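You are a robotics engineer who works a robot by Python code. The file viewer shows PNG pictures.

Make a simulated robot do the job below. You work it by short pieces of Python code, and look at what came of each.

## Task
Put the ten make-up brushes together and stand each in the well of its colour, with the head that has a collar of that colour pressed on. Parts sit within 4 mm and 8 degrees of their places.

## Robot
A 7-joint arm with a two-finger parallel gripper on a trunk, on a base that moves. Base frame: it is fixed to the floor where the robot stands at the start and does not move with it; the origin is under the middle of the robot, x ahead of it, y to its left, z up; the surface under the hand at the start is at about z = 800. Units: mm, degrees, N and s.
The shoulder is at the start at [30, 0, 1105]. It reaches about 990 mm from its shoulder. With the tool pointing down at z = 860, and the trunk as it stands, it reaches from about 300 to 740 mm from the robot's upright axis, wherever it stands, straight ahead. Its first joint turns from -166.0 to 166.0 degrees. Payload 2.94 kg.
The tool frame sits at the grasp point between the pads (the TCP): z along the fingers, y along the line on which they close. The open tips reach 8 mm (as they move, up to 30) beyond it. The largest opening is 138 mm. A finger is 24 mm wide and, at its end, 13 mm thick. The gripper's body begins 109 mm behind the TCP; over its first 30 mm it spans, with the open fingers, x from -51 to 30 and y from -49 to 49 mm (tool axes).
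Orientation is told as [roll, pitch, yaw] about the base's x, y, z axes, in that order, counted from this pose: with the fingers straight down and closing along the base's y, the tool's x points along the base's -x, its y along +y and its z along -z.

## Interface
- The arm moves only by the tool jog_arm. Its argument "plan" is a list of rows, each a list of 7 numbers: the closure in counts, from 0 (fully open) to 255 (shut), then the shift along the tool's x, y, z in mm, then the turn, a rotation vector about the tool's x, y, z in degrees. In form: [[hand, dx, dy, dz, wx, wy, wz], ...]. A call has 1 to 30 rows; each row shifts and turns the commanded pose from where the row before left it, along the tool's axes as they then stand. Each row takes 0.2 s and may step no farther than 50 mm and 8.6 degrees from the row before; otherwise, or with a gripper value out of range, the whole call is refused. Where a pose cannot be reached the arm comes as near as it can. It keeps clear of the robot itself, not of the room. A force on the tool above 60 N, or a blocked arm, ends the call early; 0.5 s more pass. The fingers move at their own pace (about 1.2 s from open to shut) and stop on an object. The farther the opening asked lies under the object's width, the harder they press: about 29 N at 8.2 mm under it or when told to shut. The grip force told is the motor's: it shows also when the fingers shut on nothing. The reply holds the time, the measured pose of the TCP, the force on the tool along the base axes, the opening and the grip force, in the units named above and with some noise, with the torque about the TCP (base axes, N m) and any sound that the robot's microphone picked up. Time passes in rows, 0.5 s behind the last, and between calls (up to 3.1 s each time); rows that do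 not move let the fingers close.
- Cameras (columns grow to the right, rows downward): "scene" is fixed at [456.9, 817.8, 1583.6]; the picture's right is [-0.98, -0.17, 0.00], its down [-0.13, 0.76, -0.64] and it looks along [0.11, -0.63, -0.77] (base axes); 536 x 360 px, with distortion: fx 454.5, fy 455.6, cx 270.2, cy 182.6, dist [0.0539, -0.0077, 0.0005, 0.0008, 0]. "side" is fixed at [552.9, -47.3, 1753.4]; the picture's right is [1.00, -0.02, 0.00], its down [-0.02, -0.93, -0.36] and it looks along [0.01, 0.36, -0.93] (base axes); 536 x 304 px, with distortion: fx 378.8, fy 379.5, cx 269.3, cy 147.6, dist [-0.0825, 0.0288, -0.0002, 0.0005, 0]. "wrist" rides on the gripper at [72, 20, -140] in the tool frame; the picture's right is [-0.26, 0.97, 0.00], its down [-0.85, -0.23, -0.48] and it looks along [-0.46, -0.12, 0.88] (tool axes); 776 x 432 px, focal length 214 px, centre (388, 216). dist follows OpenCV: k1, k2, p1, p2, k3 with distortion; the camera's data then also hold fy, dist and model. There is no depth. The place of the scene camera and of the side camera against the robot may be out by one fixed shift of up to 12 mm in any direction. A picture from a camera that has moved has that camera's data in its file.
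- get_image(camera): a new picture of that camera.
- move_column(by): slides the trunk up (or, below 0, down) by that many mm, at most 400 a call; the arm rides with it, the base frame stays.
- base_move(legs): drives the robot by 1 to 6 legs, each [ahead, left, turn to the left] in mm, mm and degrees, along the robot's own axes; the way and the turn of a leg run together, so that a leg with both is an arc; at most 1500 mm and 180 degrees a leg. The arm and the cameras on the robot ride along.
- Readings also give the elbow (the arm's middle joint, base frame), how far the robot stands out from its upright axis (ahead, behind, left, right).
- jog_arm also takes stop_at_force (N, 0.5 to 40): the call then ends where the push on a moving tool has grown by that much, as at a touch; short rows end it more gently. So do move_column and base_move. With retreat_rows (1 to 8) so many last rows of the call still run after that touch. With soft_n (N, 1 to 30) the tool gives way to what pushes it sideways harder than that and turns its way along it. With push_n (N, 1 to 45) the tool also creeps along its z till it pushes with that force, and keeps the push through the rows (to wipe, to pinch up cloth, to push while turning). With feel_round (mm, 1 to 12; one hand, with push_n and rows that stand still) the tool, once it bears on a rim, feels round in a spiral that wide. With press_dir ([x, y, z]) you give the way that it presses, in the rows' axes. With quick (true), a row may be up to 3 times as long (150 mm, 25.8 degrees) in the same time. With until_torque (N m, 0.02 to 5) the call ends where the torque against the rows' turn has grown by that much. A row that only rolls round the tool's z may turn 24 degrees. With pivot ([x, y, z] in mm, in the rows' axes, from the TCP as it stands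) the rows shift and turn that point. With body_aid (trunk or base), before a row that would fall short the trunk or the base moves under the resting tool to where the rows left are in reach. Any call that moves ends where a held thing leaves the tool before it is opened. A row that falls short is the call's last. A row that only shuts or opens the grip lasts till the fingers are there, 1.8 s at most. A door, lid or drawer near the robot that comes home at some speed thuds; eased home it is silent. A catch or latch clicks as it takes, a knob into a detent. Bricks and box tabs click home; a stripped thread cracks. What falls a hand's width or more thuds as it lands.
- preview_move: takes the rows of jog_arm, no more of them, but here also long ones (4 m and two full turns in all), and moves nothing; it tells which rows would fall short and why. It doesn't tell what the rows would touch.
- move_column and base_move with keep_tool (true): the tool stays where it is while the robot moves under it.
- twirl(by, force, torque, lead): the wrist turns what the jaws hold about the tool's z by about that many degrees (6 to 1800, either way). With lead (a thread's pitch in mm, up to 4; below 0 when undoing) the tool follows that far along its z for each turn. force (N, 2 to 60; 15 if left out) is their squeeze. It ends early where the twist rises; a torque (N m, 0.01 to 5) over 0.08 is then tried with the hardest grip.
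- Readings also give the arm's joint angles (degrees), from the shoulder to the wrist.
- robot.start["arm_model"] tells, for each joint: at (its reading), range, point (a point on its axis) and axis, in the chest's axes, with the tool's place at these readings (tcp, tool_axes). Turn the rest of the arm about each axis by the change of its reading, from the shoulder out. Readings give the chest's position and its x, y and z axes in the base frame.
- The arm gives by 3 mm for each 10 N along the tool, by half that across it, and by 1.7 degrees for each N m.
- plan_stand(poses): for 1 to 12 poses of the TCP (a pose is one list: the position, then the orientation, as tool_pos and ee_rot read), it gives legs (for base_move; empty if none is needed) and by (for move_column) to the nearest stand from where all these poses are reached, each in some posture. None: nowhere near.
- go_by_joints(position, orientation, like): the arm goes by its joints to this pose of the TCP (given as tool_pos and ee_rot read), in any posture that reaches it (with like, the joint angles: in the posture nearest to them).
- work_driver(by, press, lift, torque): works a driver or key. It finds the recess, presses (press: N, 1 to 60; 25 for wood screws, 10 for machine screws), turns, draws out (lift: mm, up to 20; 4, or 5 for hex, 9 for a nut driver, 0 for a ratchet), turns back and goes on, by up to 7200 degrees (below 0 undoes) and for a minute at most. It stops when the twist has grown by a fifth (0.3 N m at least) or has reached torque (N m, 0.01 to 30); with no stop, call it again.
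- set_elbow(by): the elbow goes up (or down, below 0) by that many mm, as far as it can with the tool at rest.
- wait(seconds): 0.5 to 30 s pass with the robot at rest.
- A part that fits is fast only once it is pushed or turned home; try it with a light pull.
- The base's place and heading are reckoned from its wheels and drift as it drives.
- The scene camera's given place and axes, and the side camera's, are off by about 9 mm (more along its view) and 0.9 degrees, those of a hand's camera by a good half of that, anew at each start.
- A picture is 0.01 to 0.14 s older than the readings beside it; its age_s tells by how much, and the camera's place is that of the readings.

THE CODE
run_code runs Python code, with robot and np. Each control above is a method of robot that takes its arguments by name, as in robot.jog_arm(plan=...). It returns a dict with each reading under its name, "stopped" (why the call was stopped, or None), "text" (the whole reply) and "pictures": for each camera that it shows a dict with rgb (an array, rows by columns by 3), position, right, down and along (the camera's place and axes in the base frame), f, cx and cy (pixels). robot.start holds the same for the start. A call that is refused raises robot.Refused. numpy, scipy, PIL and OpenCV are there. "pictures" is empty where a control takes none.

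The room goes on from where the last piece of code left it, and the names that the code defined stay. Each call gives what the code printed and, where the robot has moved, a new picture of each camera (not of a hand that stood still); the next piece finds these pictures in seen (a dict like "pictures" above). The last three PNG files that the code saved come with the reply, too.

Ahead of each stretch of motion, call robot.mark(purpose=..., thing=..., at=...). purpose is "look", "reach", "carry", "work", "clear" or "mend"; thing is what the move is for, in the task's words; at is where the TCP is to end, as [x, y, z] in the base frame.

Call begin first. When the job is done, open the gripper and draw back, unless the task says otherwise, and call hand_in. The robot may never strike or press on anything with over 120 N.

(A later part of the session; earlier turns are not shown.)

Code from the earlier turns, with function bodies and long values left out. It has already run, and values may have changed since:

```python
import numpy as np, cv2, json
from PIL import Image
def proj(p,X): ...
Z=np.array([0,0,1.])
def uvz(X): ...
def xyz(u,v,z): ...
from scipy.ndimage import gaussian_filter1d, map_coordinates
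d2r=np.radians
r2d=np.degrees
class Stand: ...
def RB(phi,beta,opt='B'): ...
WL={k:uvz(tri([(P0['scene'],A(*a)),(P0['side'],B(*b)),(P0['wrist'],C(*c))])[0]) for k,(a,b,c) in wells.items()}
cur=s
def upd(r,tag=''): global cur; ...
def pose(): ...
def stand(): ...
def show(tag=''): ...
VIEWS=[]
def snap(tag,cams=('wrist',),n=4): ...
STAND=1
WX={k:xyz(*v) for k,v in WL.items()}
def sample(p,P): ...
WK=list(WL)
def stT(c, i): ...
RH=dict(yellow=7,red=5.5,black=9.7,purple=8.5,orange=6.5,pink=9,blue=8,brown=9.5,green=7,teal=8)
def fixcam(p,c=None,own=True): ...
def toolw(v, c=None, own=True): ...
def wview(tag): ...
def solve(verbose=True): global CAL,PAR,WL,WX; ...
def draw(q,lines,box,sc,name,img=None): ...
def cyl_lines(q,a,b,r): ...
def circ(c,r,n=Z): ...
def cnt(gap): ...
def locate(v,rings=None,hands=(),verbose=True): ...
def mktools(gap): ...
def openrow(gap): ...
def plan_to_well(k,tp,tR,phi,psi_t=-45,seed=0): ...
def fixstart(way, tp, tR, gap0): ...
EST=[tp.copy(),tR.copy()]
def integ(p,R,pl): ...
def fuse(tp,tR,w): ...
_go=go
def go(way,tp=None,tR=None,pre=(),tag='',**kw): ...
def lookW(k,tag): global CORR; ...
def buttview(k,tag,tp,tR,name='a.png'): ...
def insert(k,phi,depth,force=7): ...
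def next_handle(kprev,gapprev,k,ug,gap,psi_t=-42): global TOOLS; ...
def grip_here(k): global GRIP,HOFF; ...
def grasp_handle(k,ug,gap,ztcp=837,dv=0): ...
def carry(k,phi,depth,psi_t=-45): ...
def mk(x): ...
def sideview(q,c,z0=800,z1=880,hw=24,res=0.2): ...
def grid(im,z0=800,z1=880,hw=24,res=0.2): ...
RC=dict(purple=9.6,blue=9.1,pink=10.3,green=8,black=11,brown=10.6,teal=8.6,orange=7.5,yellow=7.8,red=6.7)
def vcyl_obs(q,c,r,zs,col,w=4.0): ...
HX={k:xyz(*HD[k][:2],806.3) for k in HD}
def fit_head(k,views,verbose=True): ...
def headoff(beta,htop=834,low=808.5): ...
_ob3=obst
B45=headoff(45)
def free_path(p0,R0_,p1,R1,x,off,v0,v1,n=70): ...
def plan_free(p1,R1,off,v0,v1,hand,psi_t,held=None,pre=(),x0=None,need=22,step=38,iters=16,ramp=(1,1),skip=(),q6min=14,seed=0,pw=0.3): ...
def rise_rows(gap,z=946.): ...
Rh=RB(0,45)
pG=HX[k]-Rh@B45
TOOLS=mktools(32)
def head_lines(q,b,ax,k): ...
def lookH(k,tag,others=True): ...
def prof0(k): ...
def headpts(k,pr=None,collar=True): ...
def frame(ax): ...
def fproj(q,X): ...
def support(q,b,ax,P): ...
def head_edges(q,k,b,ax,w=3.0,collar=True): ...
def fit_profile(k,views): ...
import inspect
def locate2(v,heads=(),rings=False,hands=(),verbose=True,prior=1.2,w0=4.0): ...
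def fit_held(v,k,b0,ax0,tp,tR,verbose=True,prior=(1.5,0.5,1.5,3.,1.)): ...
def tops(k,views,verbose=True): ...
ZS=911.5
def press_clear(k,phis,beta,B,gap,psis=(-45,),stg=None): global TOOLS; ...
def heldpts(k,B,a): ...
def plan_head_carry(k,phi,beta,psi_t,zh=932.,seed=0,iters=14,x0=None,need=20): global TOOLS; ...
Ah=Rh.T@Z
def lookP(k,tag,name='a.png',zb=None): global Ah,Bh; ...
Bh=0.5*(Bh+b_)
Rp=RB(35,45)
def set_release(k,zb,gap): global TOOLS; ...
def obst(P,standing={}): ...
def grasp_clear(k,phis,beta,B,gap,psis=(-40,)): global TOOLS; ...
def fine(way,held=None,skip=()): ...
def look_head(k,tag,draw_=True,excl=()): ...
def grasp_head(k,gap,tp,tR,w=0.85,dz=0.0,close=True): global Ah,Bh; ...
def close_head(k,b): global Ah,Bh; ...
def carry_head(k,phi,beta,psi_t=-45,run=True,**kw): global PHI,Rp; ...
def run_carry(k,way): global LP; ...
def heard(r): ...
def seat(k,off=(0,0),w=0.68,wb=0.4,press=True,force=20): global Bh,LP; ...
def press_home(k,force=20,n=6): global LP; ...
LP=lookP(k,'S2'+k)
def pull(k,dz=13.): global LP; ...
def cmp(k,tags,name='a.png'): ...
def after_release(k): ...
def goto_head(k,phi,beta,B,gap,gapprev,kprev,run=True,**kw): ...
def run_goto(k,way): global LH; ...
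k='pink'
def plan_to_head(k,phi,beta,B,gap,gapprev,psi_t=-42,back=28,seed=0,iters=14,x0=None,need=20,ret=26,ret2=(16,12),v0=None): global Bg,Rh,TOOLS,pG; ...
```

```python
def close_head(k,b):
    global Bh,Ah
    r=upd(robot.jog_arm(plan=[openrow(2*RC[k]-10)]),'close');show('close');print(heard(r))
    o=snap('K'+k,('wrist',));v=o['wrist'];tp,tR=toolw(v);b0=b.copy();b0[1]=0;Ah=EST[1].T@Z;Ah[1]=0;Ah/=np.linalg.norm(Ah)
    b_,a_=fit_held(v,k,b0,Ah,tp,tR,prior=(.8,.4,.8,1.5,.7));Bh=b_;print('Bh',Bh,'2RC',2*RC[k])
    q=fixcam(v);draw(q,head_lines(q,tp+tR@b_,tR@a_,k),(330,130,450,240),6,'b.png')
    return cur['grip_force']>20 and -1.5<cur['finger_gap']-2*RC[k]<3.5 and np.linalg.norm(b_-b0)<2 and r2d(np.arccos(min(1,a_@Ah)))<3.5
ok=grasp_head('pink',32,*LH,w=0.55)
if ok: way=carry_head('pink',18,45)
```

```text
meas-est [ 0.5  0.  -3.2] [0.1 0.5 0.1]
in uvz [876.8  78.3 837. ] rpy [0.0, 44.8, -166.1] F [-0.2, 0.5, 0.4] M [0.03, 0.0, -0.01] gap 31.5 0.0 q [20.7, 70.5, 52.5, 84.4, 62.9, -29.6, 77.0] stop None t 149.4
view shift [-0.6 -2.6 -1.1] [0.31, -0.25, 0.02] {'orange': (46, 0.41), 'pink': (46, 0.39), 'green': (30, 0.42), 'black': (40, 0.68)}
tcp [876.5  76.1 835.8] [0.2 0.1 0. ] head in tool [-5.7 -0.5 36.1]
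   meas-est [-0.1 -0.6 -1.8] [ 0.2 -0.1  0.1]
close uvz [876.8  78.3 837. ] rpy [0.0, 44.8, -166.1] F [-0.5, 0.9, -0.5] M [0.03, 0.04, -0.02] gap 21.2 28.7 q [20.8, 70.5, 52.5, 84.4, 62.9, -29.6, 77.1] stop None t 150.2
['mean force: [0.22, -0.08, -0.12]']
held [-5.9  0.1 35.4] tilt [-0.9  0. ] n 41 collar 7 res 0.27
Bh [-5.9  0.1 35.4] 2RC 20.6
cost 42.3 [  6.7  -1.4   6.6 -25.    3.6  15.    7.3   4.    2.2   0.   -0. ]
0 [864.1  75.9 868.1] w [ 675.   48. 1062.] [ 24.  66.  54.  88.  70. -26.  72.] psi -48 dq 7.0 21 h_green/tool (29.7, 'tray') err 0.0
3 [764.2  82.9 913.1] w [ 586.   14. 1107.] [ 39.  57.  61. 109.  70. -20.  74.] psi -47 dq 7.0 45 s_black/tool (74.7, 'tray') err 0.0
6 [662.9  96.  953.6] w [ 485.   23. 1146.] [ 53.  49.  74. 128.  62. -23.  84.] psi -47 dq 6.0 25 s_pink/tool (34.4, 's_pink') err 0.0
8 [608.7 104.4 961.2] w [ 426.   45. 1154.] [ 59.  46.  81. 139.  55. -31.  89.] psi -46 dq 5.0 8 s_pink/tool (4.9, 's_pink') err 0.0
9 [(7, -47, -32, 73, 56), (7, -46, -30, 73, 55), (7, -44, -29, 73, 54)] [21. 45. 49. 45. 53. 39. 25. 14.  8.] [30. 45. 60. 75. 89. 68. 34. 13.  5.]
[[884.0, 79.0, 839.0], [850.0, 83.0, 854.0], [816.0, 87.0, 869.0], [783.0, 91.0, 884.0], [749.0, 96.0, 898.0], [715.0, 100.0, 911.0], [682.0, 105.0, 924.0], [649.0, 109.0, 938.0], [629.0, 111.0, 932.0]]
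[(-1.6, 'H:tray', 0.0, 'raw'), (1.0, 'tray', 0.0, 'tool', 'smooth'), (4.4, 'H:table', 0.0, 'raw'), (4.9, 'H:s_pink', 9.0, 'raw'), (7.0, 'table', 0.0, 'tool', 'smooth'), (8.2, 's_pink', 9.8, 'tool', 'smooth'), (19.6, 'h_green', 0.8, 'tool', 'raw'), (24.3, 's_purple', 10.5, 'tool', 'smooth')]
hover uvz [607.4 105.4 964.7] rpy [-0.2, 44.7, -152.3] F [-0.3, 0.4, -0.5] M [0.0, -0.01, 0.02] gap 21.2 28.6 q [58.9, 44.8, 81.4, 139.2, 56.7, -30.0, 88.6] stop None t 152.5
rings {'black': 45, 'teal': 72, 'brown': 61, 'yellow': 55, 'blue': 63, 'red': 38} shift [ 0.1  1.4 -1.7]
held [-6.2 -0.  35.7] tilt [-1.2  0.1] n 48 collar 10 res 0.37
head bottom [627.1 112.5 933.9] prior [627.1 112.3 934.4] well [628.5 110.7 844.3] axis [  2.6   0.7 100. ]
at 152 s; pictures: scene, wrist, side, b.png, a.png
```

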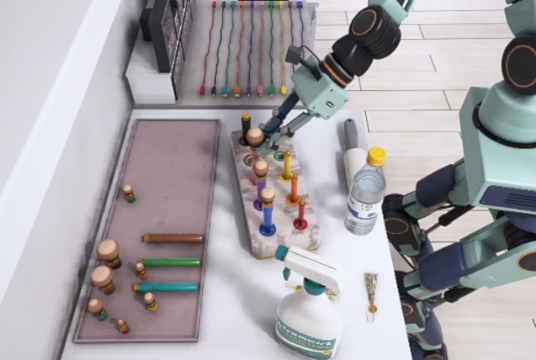

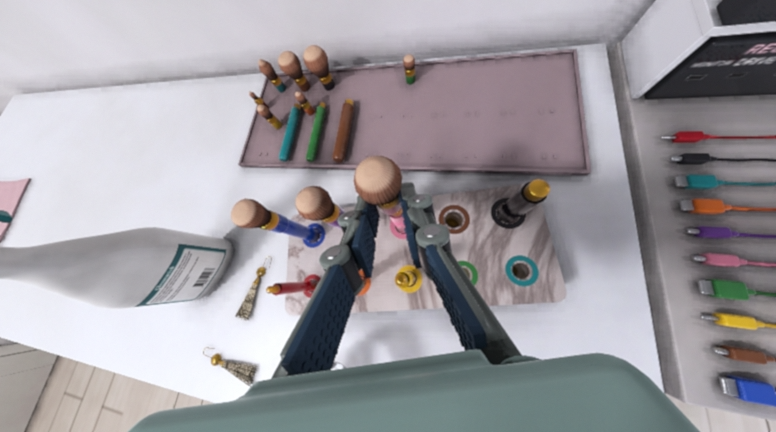

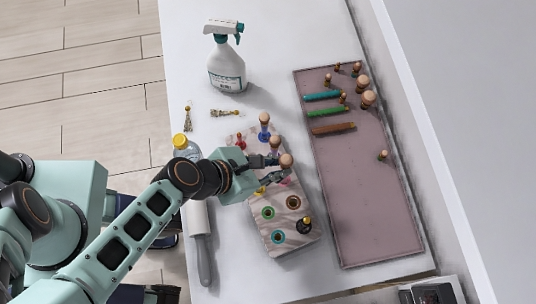

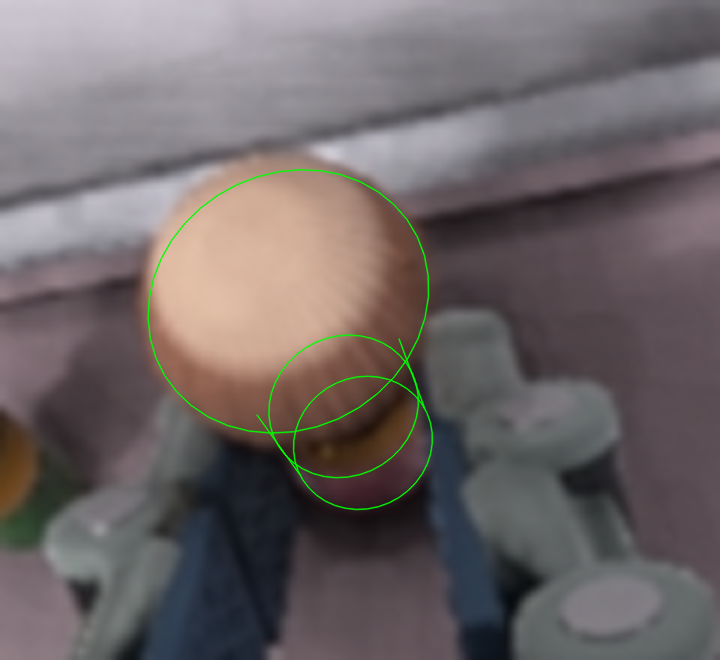

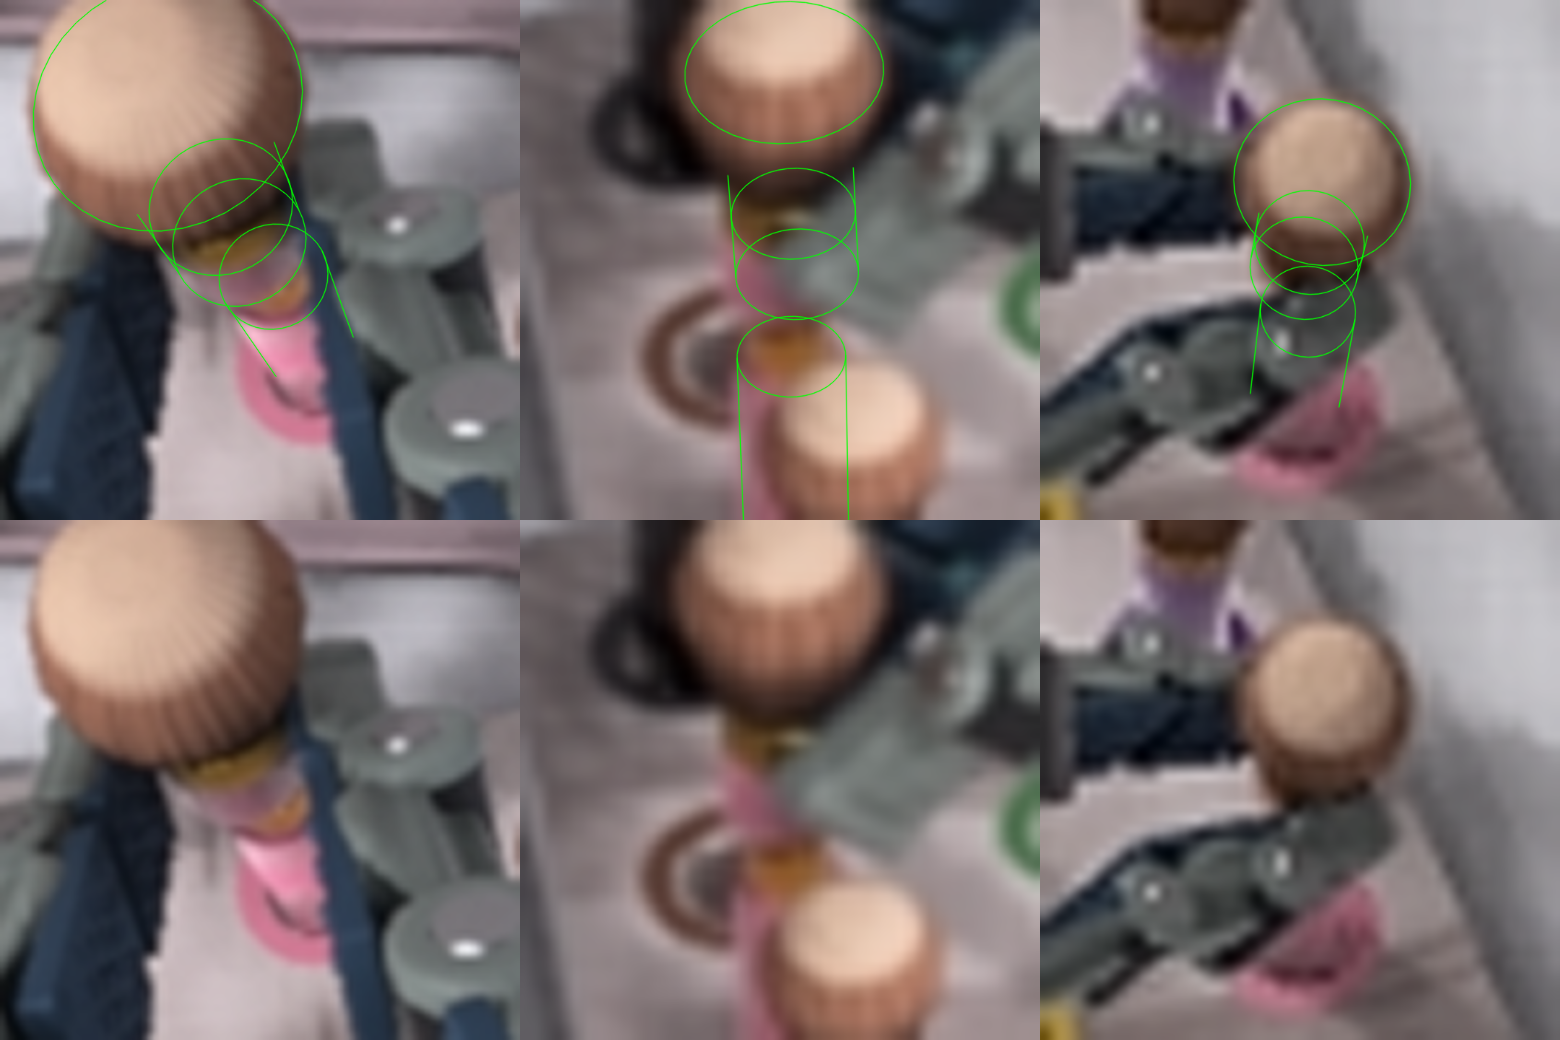

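```python
FB=0.45
def target(k,off=(0,0)):
    fw=Rp[:,2].copy();fw[2]=0;fw/=np.linalg.norm(fw);return np.r_[WX[k][:2],0]+xyz(*off,0)-FB*fw
def pre_seat(k,off=(0,0),w=0.45,z=927.):
    global LP,Bh
    o,tp,tR,b_,a_=LP;fuse(tp,tR,w);Bh=0.7*Bh+0.3*b_;tgt=target(k,off);h=cnt(2*RC[k]-10)
    robot.mark(purpose='work',thing=k+' brush head',at=[float(a) for a in tgt+Z*ZS-Rp@Bh])
    z0=(EST[0]+EST[1]@Bh)[2]
    r=go([(tgt+Z*zz-Rp@Bh,Rp,h) for zz in((z0+z)/2,z)],tag='near',stop_at_force=5);LP=lookP(k,'W'+k)
def seat(k,off=(0,0),w=0.95,press=True,force=20,tag='S'):
    global Bh,LP
    o,tp,tR,b_,a_=LP;fuse(tp,tR,w);tgt=target(k,off);h=cnt(2*RC[k]-10);R_=EST[1].copy()
    robot.mark(purpose='work',thing=k+' brush head',at=[float(a) for a in tgt+Z*ZS-R_@Bh])
    z0=(EST[0]+EST[1]@Bh)[2];zs=([928.] if z0>930.5 else [])+[min(z0-1,925.5),922,918,914,910]
    r=go([(tgt+Z*z-R_@Bh,R_,h) for z in zs],tag='seat',stop_at_force=7);print(heard(r))
    LP=lookP(k,tag+k);o,tp,tR,b_,a_=LP;fuse(tp,tR,1);b=tp+tR@Bh
    if b[2]>921.5 or np.linalg.norm((b-tgt)[:2])>3 or not press: print('CHECK');return
    r=press_home(k,force)
    if any('snap' in l for l in heard(r)): pull(k,14);cmp(k,[tag+k,'T'+k,'U'+k],'b.png');return True
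pre_seat('pink',(0,-0.3))
b=LP[1]+LP[2]@Bh
if np.linalg.norm((b-target(k,(0,-0.3)))[:2])<2.5: ok=seat('pink',(0,-0.3))
```

```text
meas-est [-1.3  1.7  2.5] [-0.1  0.3 -0.2]
near uvz [607.  103.5 957. ] rpy [-0.1, 44.7, -152.3] F [0.2, 0.4, -0.6] M [-0.03, 0.02, 0.03] gap 21.2 29.2 q [58.4, 46.3, 80.4, 139.5, 54.9, -31.1, 89.2] stop None t 153.4
rings {'black': 45, 'teal': 72, 'brown': 60, 'blue': 63, 'red': 44} shift [-1.3  0.8  0.1]
held [-6.9  0.2 35.3] tilt [-2.3 -0.2] n 46 collar 8 res 0.38
head bottom [626.  110.4 926.8] prior [626.7 110.8 927.3] well [628.5 110.7 844.3] axis [ 4.3  1.6 99.9]
   meas-est [-1.2  0.6  0.4] [-0.   0.3 -0.2]
seat uvz [610.4 103.1 954.5] rpy [-0.1, 44.9, -152.2] F [-0.5, -0.7, 1.4] M [0.02, -0.03, 0.0] gap 21.2 28.6 q [57.8, 47.3, 79.7, 139.2, 53.6, -31.6, 89.5] stop stopped in row 4: the force on the tool changed by as much as was asked; the commanded pose now lies on the row's line, as far along as the tool got t 154.7
   (stopped; estimate reset to reading)
[]
rings {'black': 43, 'teal': 72, 'brown': 58, 'blue': 64, 'red': 45} shift [-0.1 -0.3 -1.5]
held [-7.7  0.2 34.5] tilt [-3.5 -0.1] n 46 collar 8 res 0.43
head bottom [628.3 110.5 924.1] prior [630.1 111.2 924.6] well [628.5 110.7 844.3] axis [ 5.9  2.3 99.8]
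   meas-est [-0.2  1.8 -0.6] [-0.2 -0.1  0. ]
CHECK
at 155 s; pictures: scene, wrist, side, a.png
```

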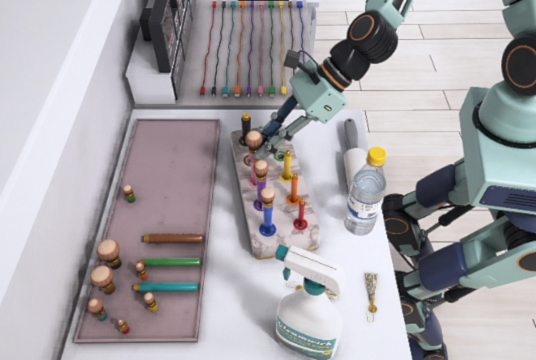

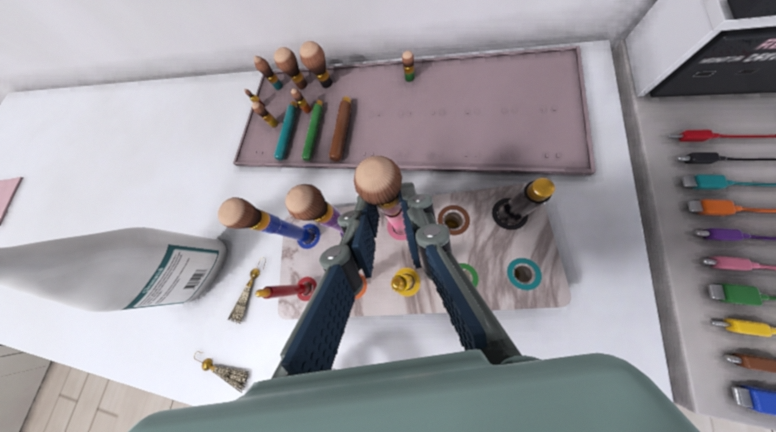

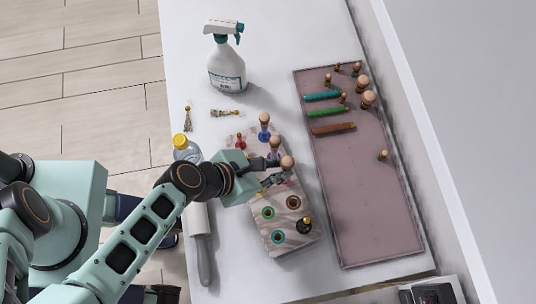

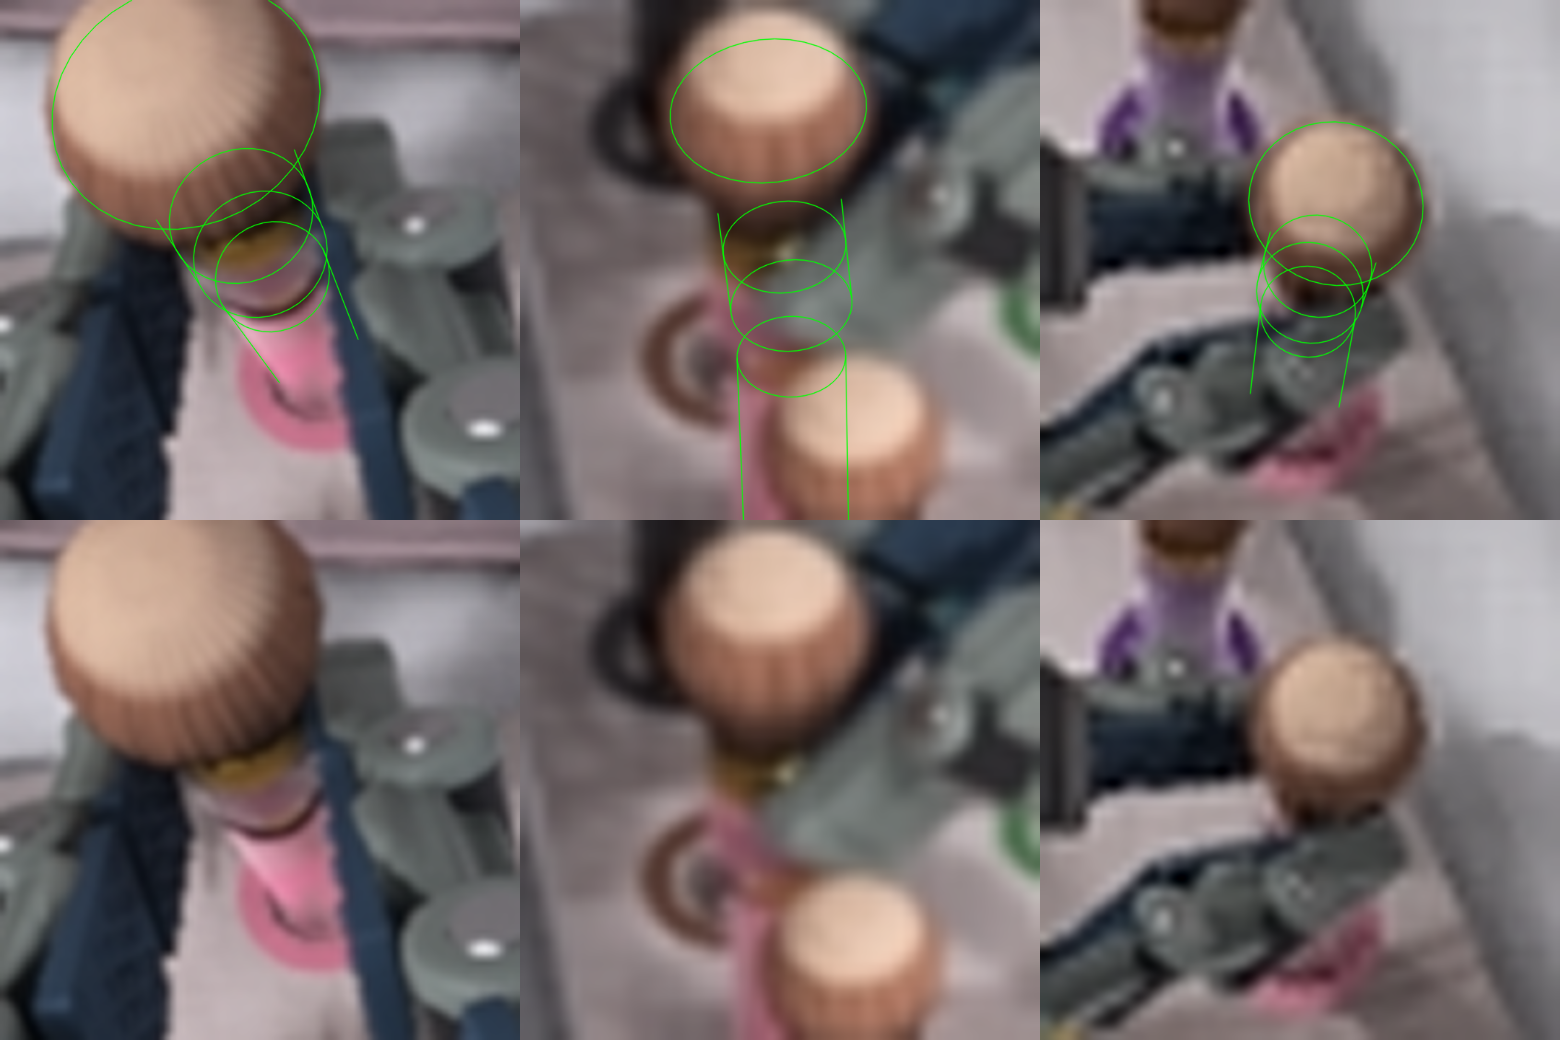

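```python
def closeups(k,tags,off=(0,0),name='a.png'):
    cols=[]
    for tag in tags:
        v=wview(tag);q=fixcam(v);tp,tR=toolw(v);s0=np.r_[WX[k][:2],ZS]+xyz(*off,0)
        L=[circ(tp+tR@Bh,RC[k],tR@Ah),circ(s0,RH[k]),circ(s0,RH[k]-2.3)];box=(368,192,410,228)
        qs=fixcam([v for v in VIEWS if v['tag']==tag and v['cam']=='scene'][-1]);c0=proj(qs,s0+Z*8)[0].astype(int);bs=(c0[0]-10,c0[1]-11,c0[0]+11,c0[1]+7)
        L2=L+[circ(s0+Z*12,RH[k]-2.3)]+cyl_lines(qs,tp+tR@Bh,tp+tR@(Bh+Ah*24),RC[k])
        cols.append(np.vstack([draw(q,L,box,10,None),draw(q,[],box,10,None),draw(qs,L2,bs,20,None),draw(qs,[],bs,20,None)]))
    Image.fromarray(np.hstack(cols)).save(name)
closeups('pink',['Vpink','Wpink','Spink'])
```

```text
at 155 s; pictures: a.png
```

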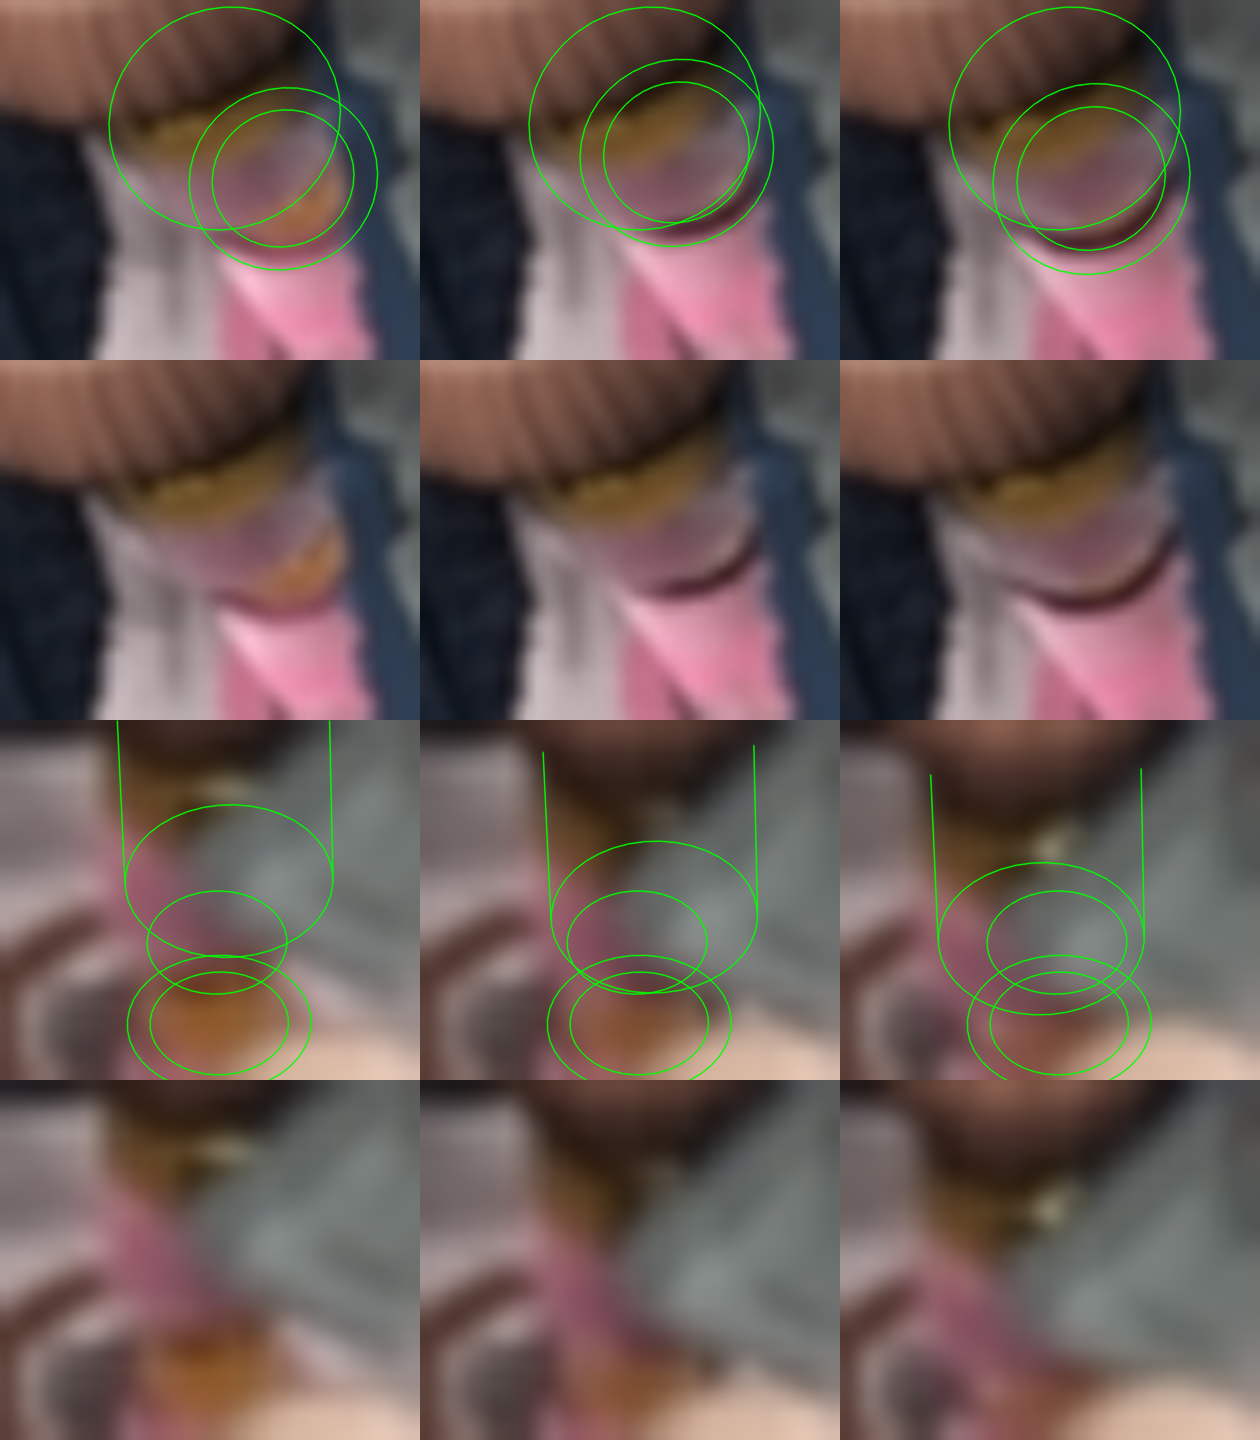

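```python
def arc_pts(q,c,r,ang,w,sign,ax=Z):
    """brightness edge near a circle, on the side towards the camera; sign=+1: brighter outside"""
    d=q['position']-c;a0=np.arctan2(d[1],d[0]);out=[]
    for a in ang:
        e=np.array([np.cos(a0+d2r(a)),np.sin(a0+d2r(a)),0]);e=e-ax*(e@ax);e/=np.linalg.norm(e);ss=np.arange(-w,w+.01,0.1)
        im=sample(q,(c+(r+ss)[:,None]*e)[None])[0].mean(1);g=np.gradient(gaussian_filter1d(im,2))*10*sign;i=np.argmax(g[3:-3])+3
        out.append((a,ss[i],g[i],*e[:2]))
    return np.array(out)
for kk,tags in(('blue',['Vblue']),('purple',['Spurple']),('pink',['Vpink','Wpink','Spink'])):
    for tag in tags:
        v=wview(tag);q=fixcam(v);s0=np.r_[WX[kk][:2],ZS];a=arc_pts(q,s0,RH[kk],np.arange(-70,51,10),3,1)
        g=a[:,2]>0.4*a[:,2].max();x=np.linalg.lstsq(a[g,3:5],a[g,1],rcond=None)[0];print(tag,a[:,1].round(1).tolist(),a[:,2].round().tolist(),'offset',uvz(np.r_[x,0]))
```

```text
Vblue [0.6, 0.6, 0.2, 0.3, 0.5, 0.6, 0.4, 0.6, 0.5, 0.4, 0.5, 2.7, 0.2] [45.0, 54.0, 60.0, 50.0, 44.0, 42.0, 34.0, 34.0, 33.0, 19.0, 5.0, 10.0, 2.0] offset [-0.5 -0.2  0. ]
Spurple [0.4, 0.5, 0.0, 0.4, 0.3, 0.4, 0.3, 0.3, 0.5, 0.5, 0.3, 0.4, 1.0] [75.0, 74.0, 57.0, 55.0, 49.0, 41.0, 39.0, 42.0, 47.0, 49.0, 52.0, 39.0, 9.0] offset [-0.4 -0.2  0. ]
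Vpink [-0.3, -0.5, -0.7, -0.3, -0.5, -0.5, -0.2, -0.5, -0.6, -1.2, 2.7, 2.6, 1.1] [23.0, 51.0, 62.0, 54.0, 44.0, 38.0, 32.0, 32.0, 23.0, 2.0, 4.0, 26.0, 29.0] offset [ 0.5 -1.4  0. ]
Wpink [-1.0, -0.7, -0.2, -0.2, -0.3, -0.3, -0.6, -0.5, -0.1, -0.2, -0.3, -0.4, 1.7] [19.0, 29.0, 52.0, 61.0, 63.0, 63.0, 61.0, 56.0, 53.0, 47.0, 31.0, 11.0, 0.0] offset [0.4 0.  0. ]
Spink [-1.3, -1.4, -1.4, -1.8, -1.9, -1.9, -1.6, -2.0, -2.0, -2.0, -1.9, -1.6, -1.4] [65.0, 81.0, 79.0, 75.0, 71.0, 63.0, 54.0, 57.0, 50.0, 48.0, 49.0, 51.0, 26.0] offset [1.8 1.  0. ]
at 155 s; pictures: none, as the robot has not moved
```

```python
def feel_home(k,force=20,fr=3):
    global LP
    dn=-(EST[1].T@Z);h=cnt(2*RC[k]-10)
    r=upd(robot.jog_arm(plan=[[h,0,0,0,0,0,0]]*4,push_n=force,press_dir=[float(a) for a in dn],feel_round=fr),'feel');show('feel');print([l for l in r['text'].split('\n')[-4:]],heard(r))
    LP=lookP(k,'T'+k);fuse(LP[1],LP[2],1);return r
r=feel_home('pink')
```

```text
feel uvz [609.5 104.3 942.3] rpy [0.6, 49.4, -151.5] F [-0.9, -1.0, 4.0] M [-0.01, -0.04, 0.01] gap 21.2 28.8 q [58.2, 55.7, 78.6, 142.2, 40.6, -39.2, 94.2] stop stopped in row 4: it sank and bears again, or is held from two sides; the commanded pose is now the measured one t 159.2
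['chest position: [77.1, 67.4, 1104.3]', 'chest axes: [[1.0, 0.0023, 0.0004], [-0.0023, 1.0, 0.0002], [-0.0004, -0.0002, 1.0]]', 'heard: snap', 'stopped in row 4: it sank and bears again, or is held from two sides; the commanded pose is now the measured one'] ['mean force: [-0.61, -0.54, 8.4]', 'heard: snap']
rings {'black': 34, 'teal': 72, 'brown': 58, 'yellow': 44, 'blue': 64, 'red': 49} shift [-0.1  0.8 -0.3]
held [-6.1  0.1 35.5] tilt [-5.2  0.1] n 40 collar 7 res 0.37
head bottom [631.5 111.4 913.7] prior [631.5 111.4 913.8] well [628.5 110.7 844.3] axis [  1.1   1.  100. ]
   meas-est [ -0.8  -0.3 -12.5] [ 1.1 -4.4  0. ]
at 159 s; pictures: scene, wrist, side, a.png
```

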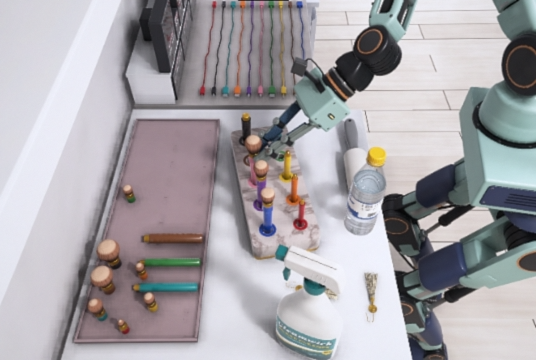

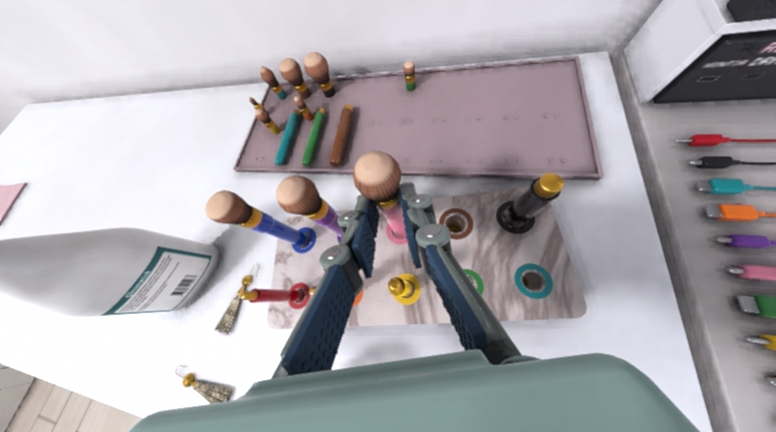

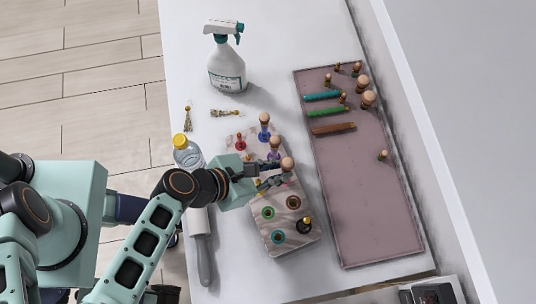

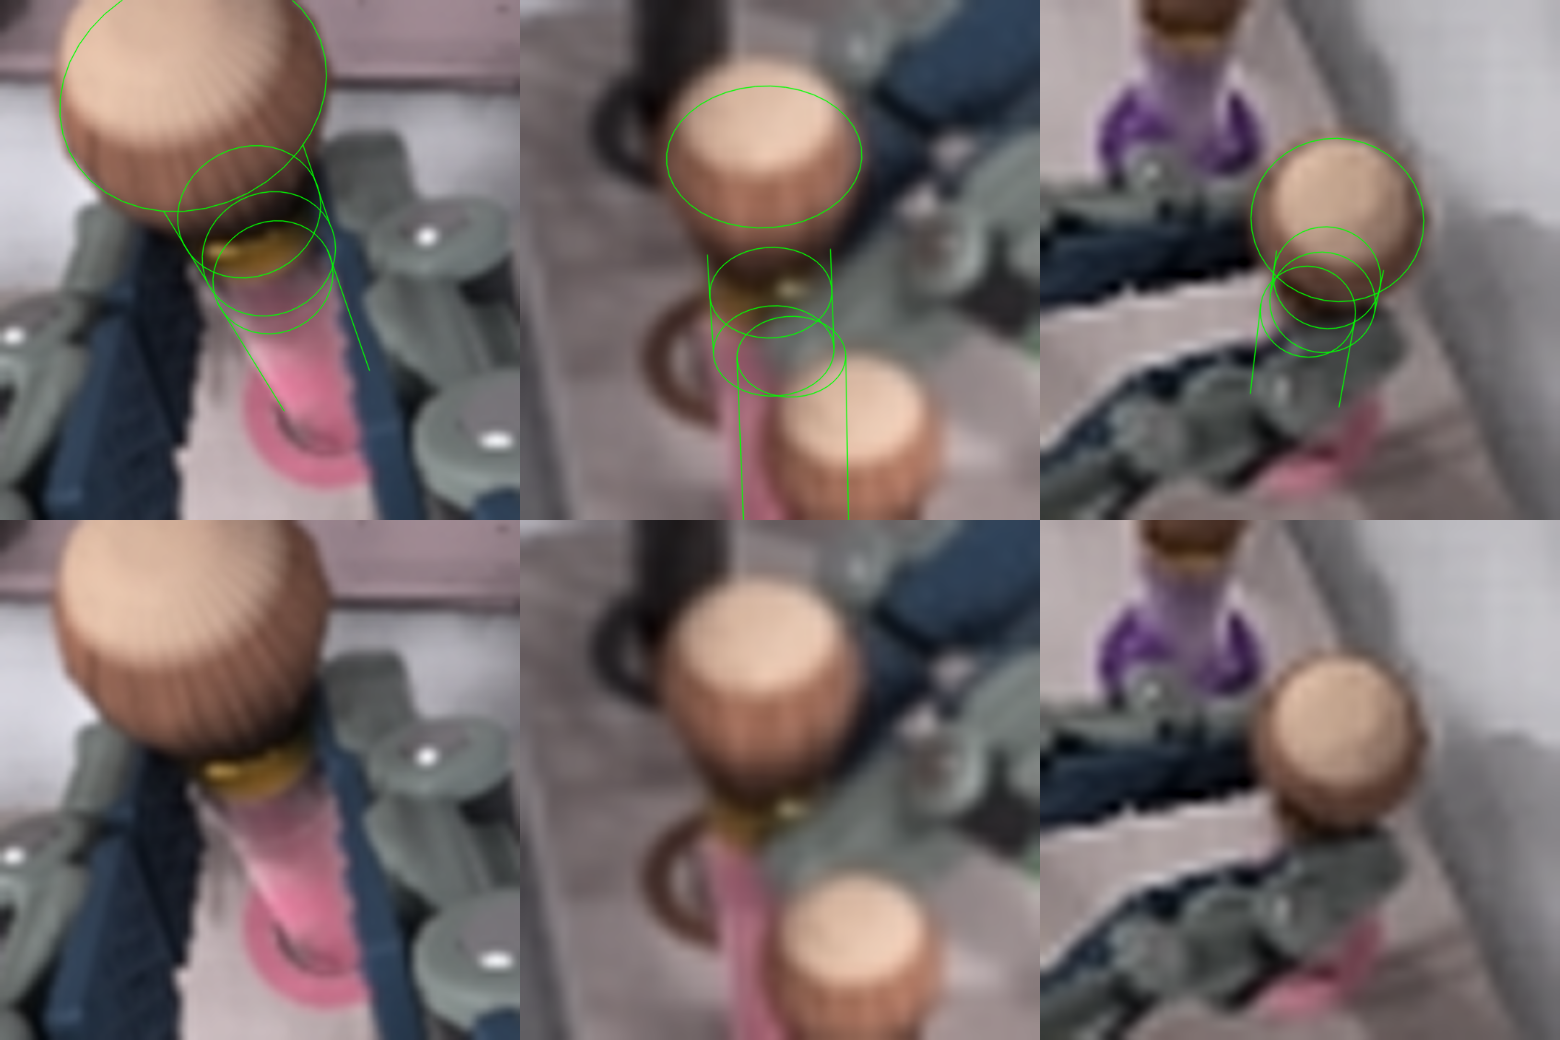

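```python
Ah=LP[4].copy();Bh=LP[3].copy()
def pull(k,dz=13.,f=0.4):
    global LP
    b=EST[0]+EST[1]@Bh;d=(np.r_[WX[k][:2],0]-b)*f;d[2]=dz;u_=EST[1].T@d/2;h=cnt(2*RC[k]-10)
    r=upd(robot.jog_arm(plan=[[h,*[float(a) for a in u_],0,0,0]]*2,stop_at_force=30),'pull');show('pull');print(heard(r))
    LP=lookP(k,'U'+k);fuse(LP[1],LP[2],1)
pull('pink',7.5,1.0);cmp('pink',['Spink','Tpink','Upink'],'b.png')
```

```text
pull uvz [605.7 104.8 947.9] rpy [0.7, 49.3, -151.6] F [0.3, -0.4, -0.3] M [0.0, -0.06, -0.04] gap 21.2 28.6 q [59.1, 54.4, 79.8, 142.6, 41.8, -38.5, 94.2] stop None t 160.0
[]
rings {'black': 41, 'teal': 72, 'brown': 59, 'yellow': 49, 'blue': 62, 'red': 47} shift [-0.4  0.1 -1.1]
held [-6.3 -0.1 35.5] tilt [-0.4  0.1] n 44 collar 10 res 0.35
head bottom [628.8 111.6 920. ] prior [629.  111.4 920.1] well [628.5 110.7 844.3] axis [  1.9   1.1 100. ]
   meas-est [-2.5  0.1  6.4] [-0.1  0.  -0. ]
at 160 s; pictures: scene, wrist, side, a.png, b.png
```

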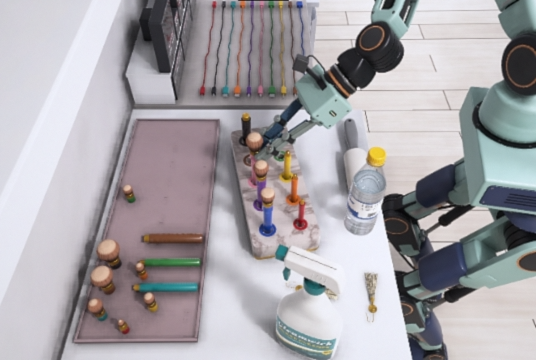

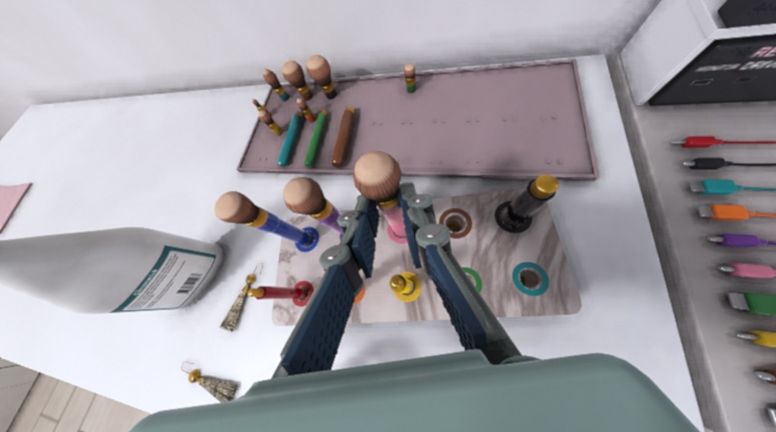

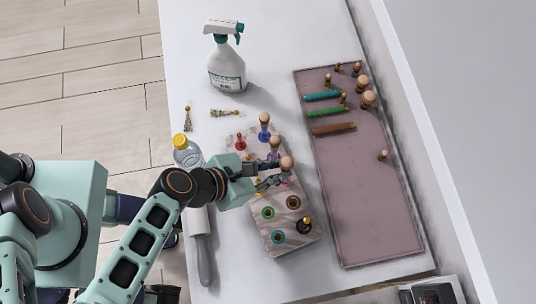

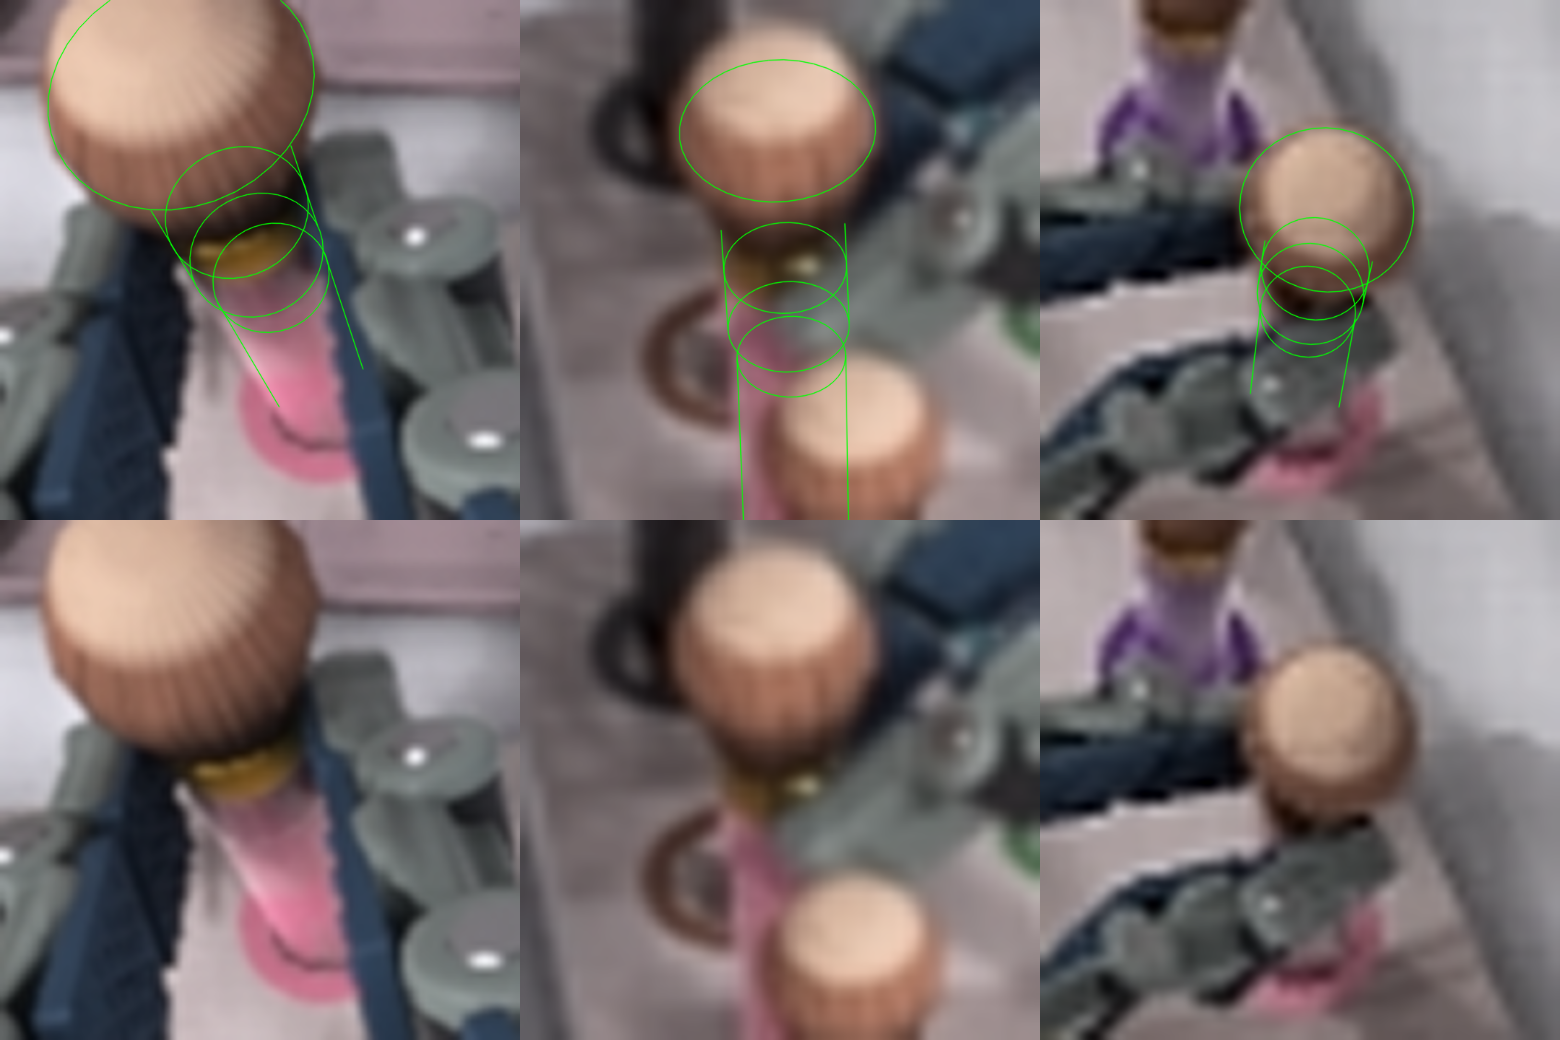

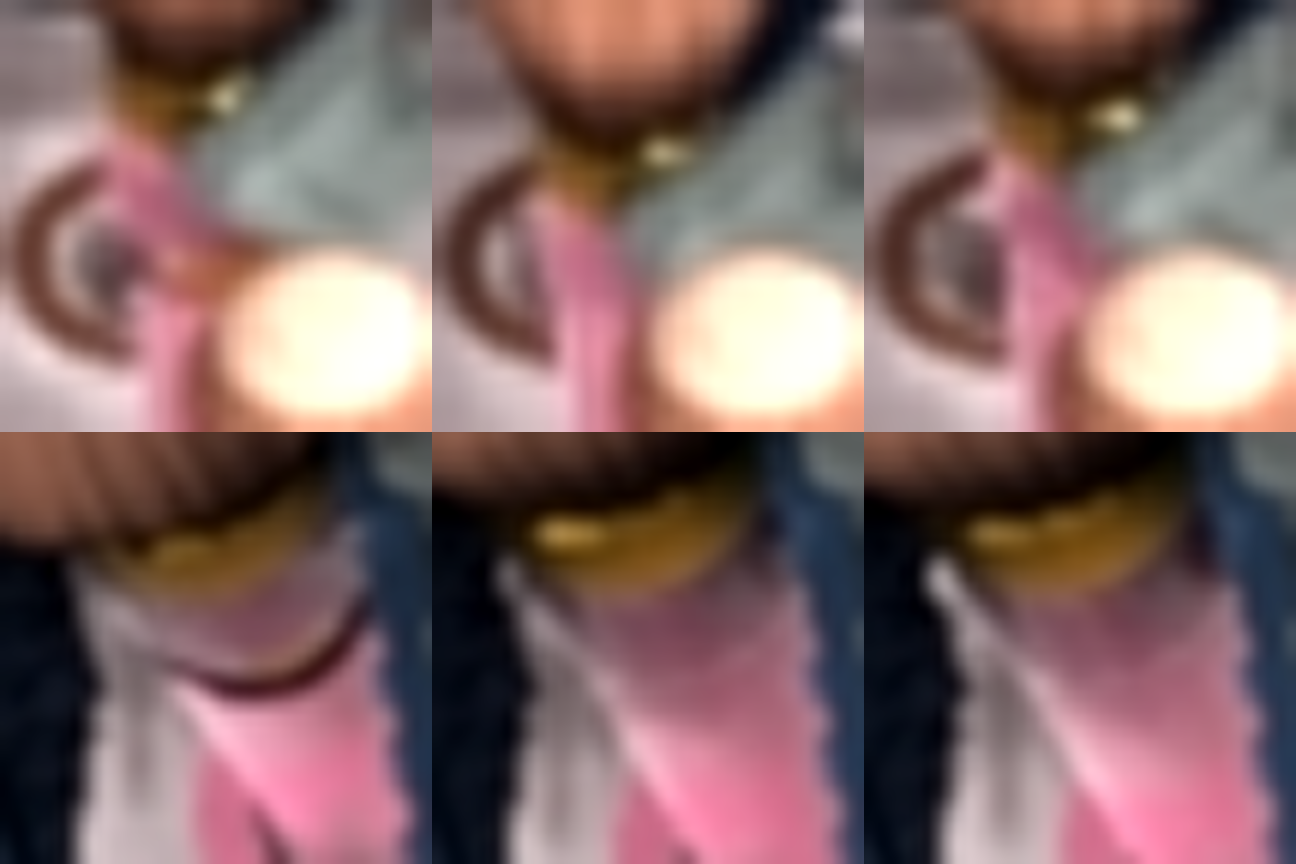

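```python
set_release('pink',912.8,35);after_release('pink')
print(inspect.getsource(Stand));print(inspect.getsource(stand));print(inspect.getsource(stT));print(CAL['st'],STAND)
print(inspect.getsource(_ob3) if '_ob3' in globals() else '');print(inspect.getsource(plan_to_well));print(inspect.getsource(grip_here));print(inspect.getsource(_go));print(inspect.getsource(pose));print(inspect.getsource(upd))
```

```text
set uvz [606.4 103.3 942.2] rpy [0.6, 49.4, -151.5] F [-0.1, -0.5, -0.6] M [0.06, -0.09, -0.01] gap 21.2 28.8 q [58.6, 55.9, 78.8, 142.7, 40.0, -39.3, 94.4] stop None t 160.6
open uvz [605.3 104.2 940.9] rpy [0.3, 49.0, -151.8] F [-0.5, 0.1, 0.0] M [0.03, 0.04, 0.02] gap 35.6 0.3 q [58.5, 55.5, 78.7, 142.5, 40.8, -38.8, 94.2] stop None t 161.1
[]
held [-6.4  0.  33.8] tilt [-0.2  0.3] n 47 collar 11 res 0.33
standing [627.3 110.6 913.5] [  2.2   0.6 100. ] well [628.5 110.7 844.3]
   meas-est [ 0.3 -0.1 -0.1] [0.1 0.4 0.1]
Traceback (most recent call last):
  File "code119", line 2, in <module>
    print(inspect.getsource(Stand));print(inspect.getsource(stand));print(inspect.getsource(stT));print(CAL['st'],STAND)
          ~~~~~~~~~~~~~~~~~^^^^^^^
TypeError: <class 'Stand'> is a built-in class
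at 161 s; pictures: scene, wrist, side
```

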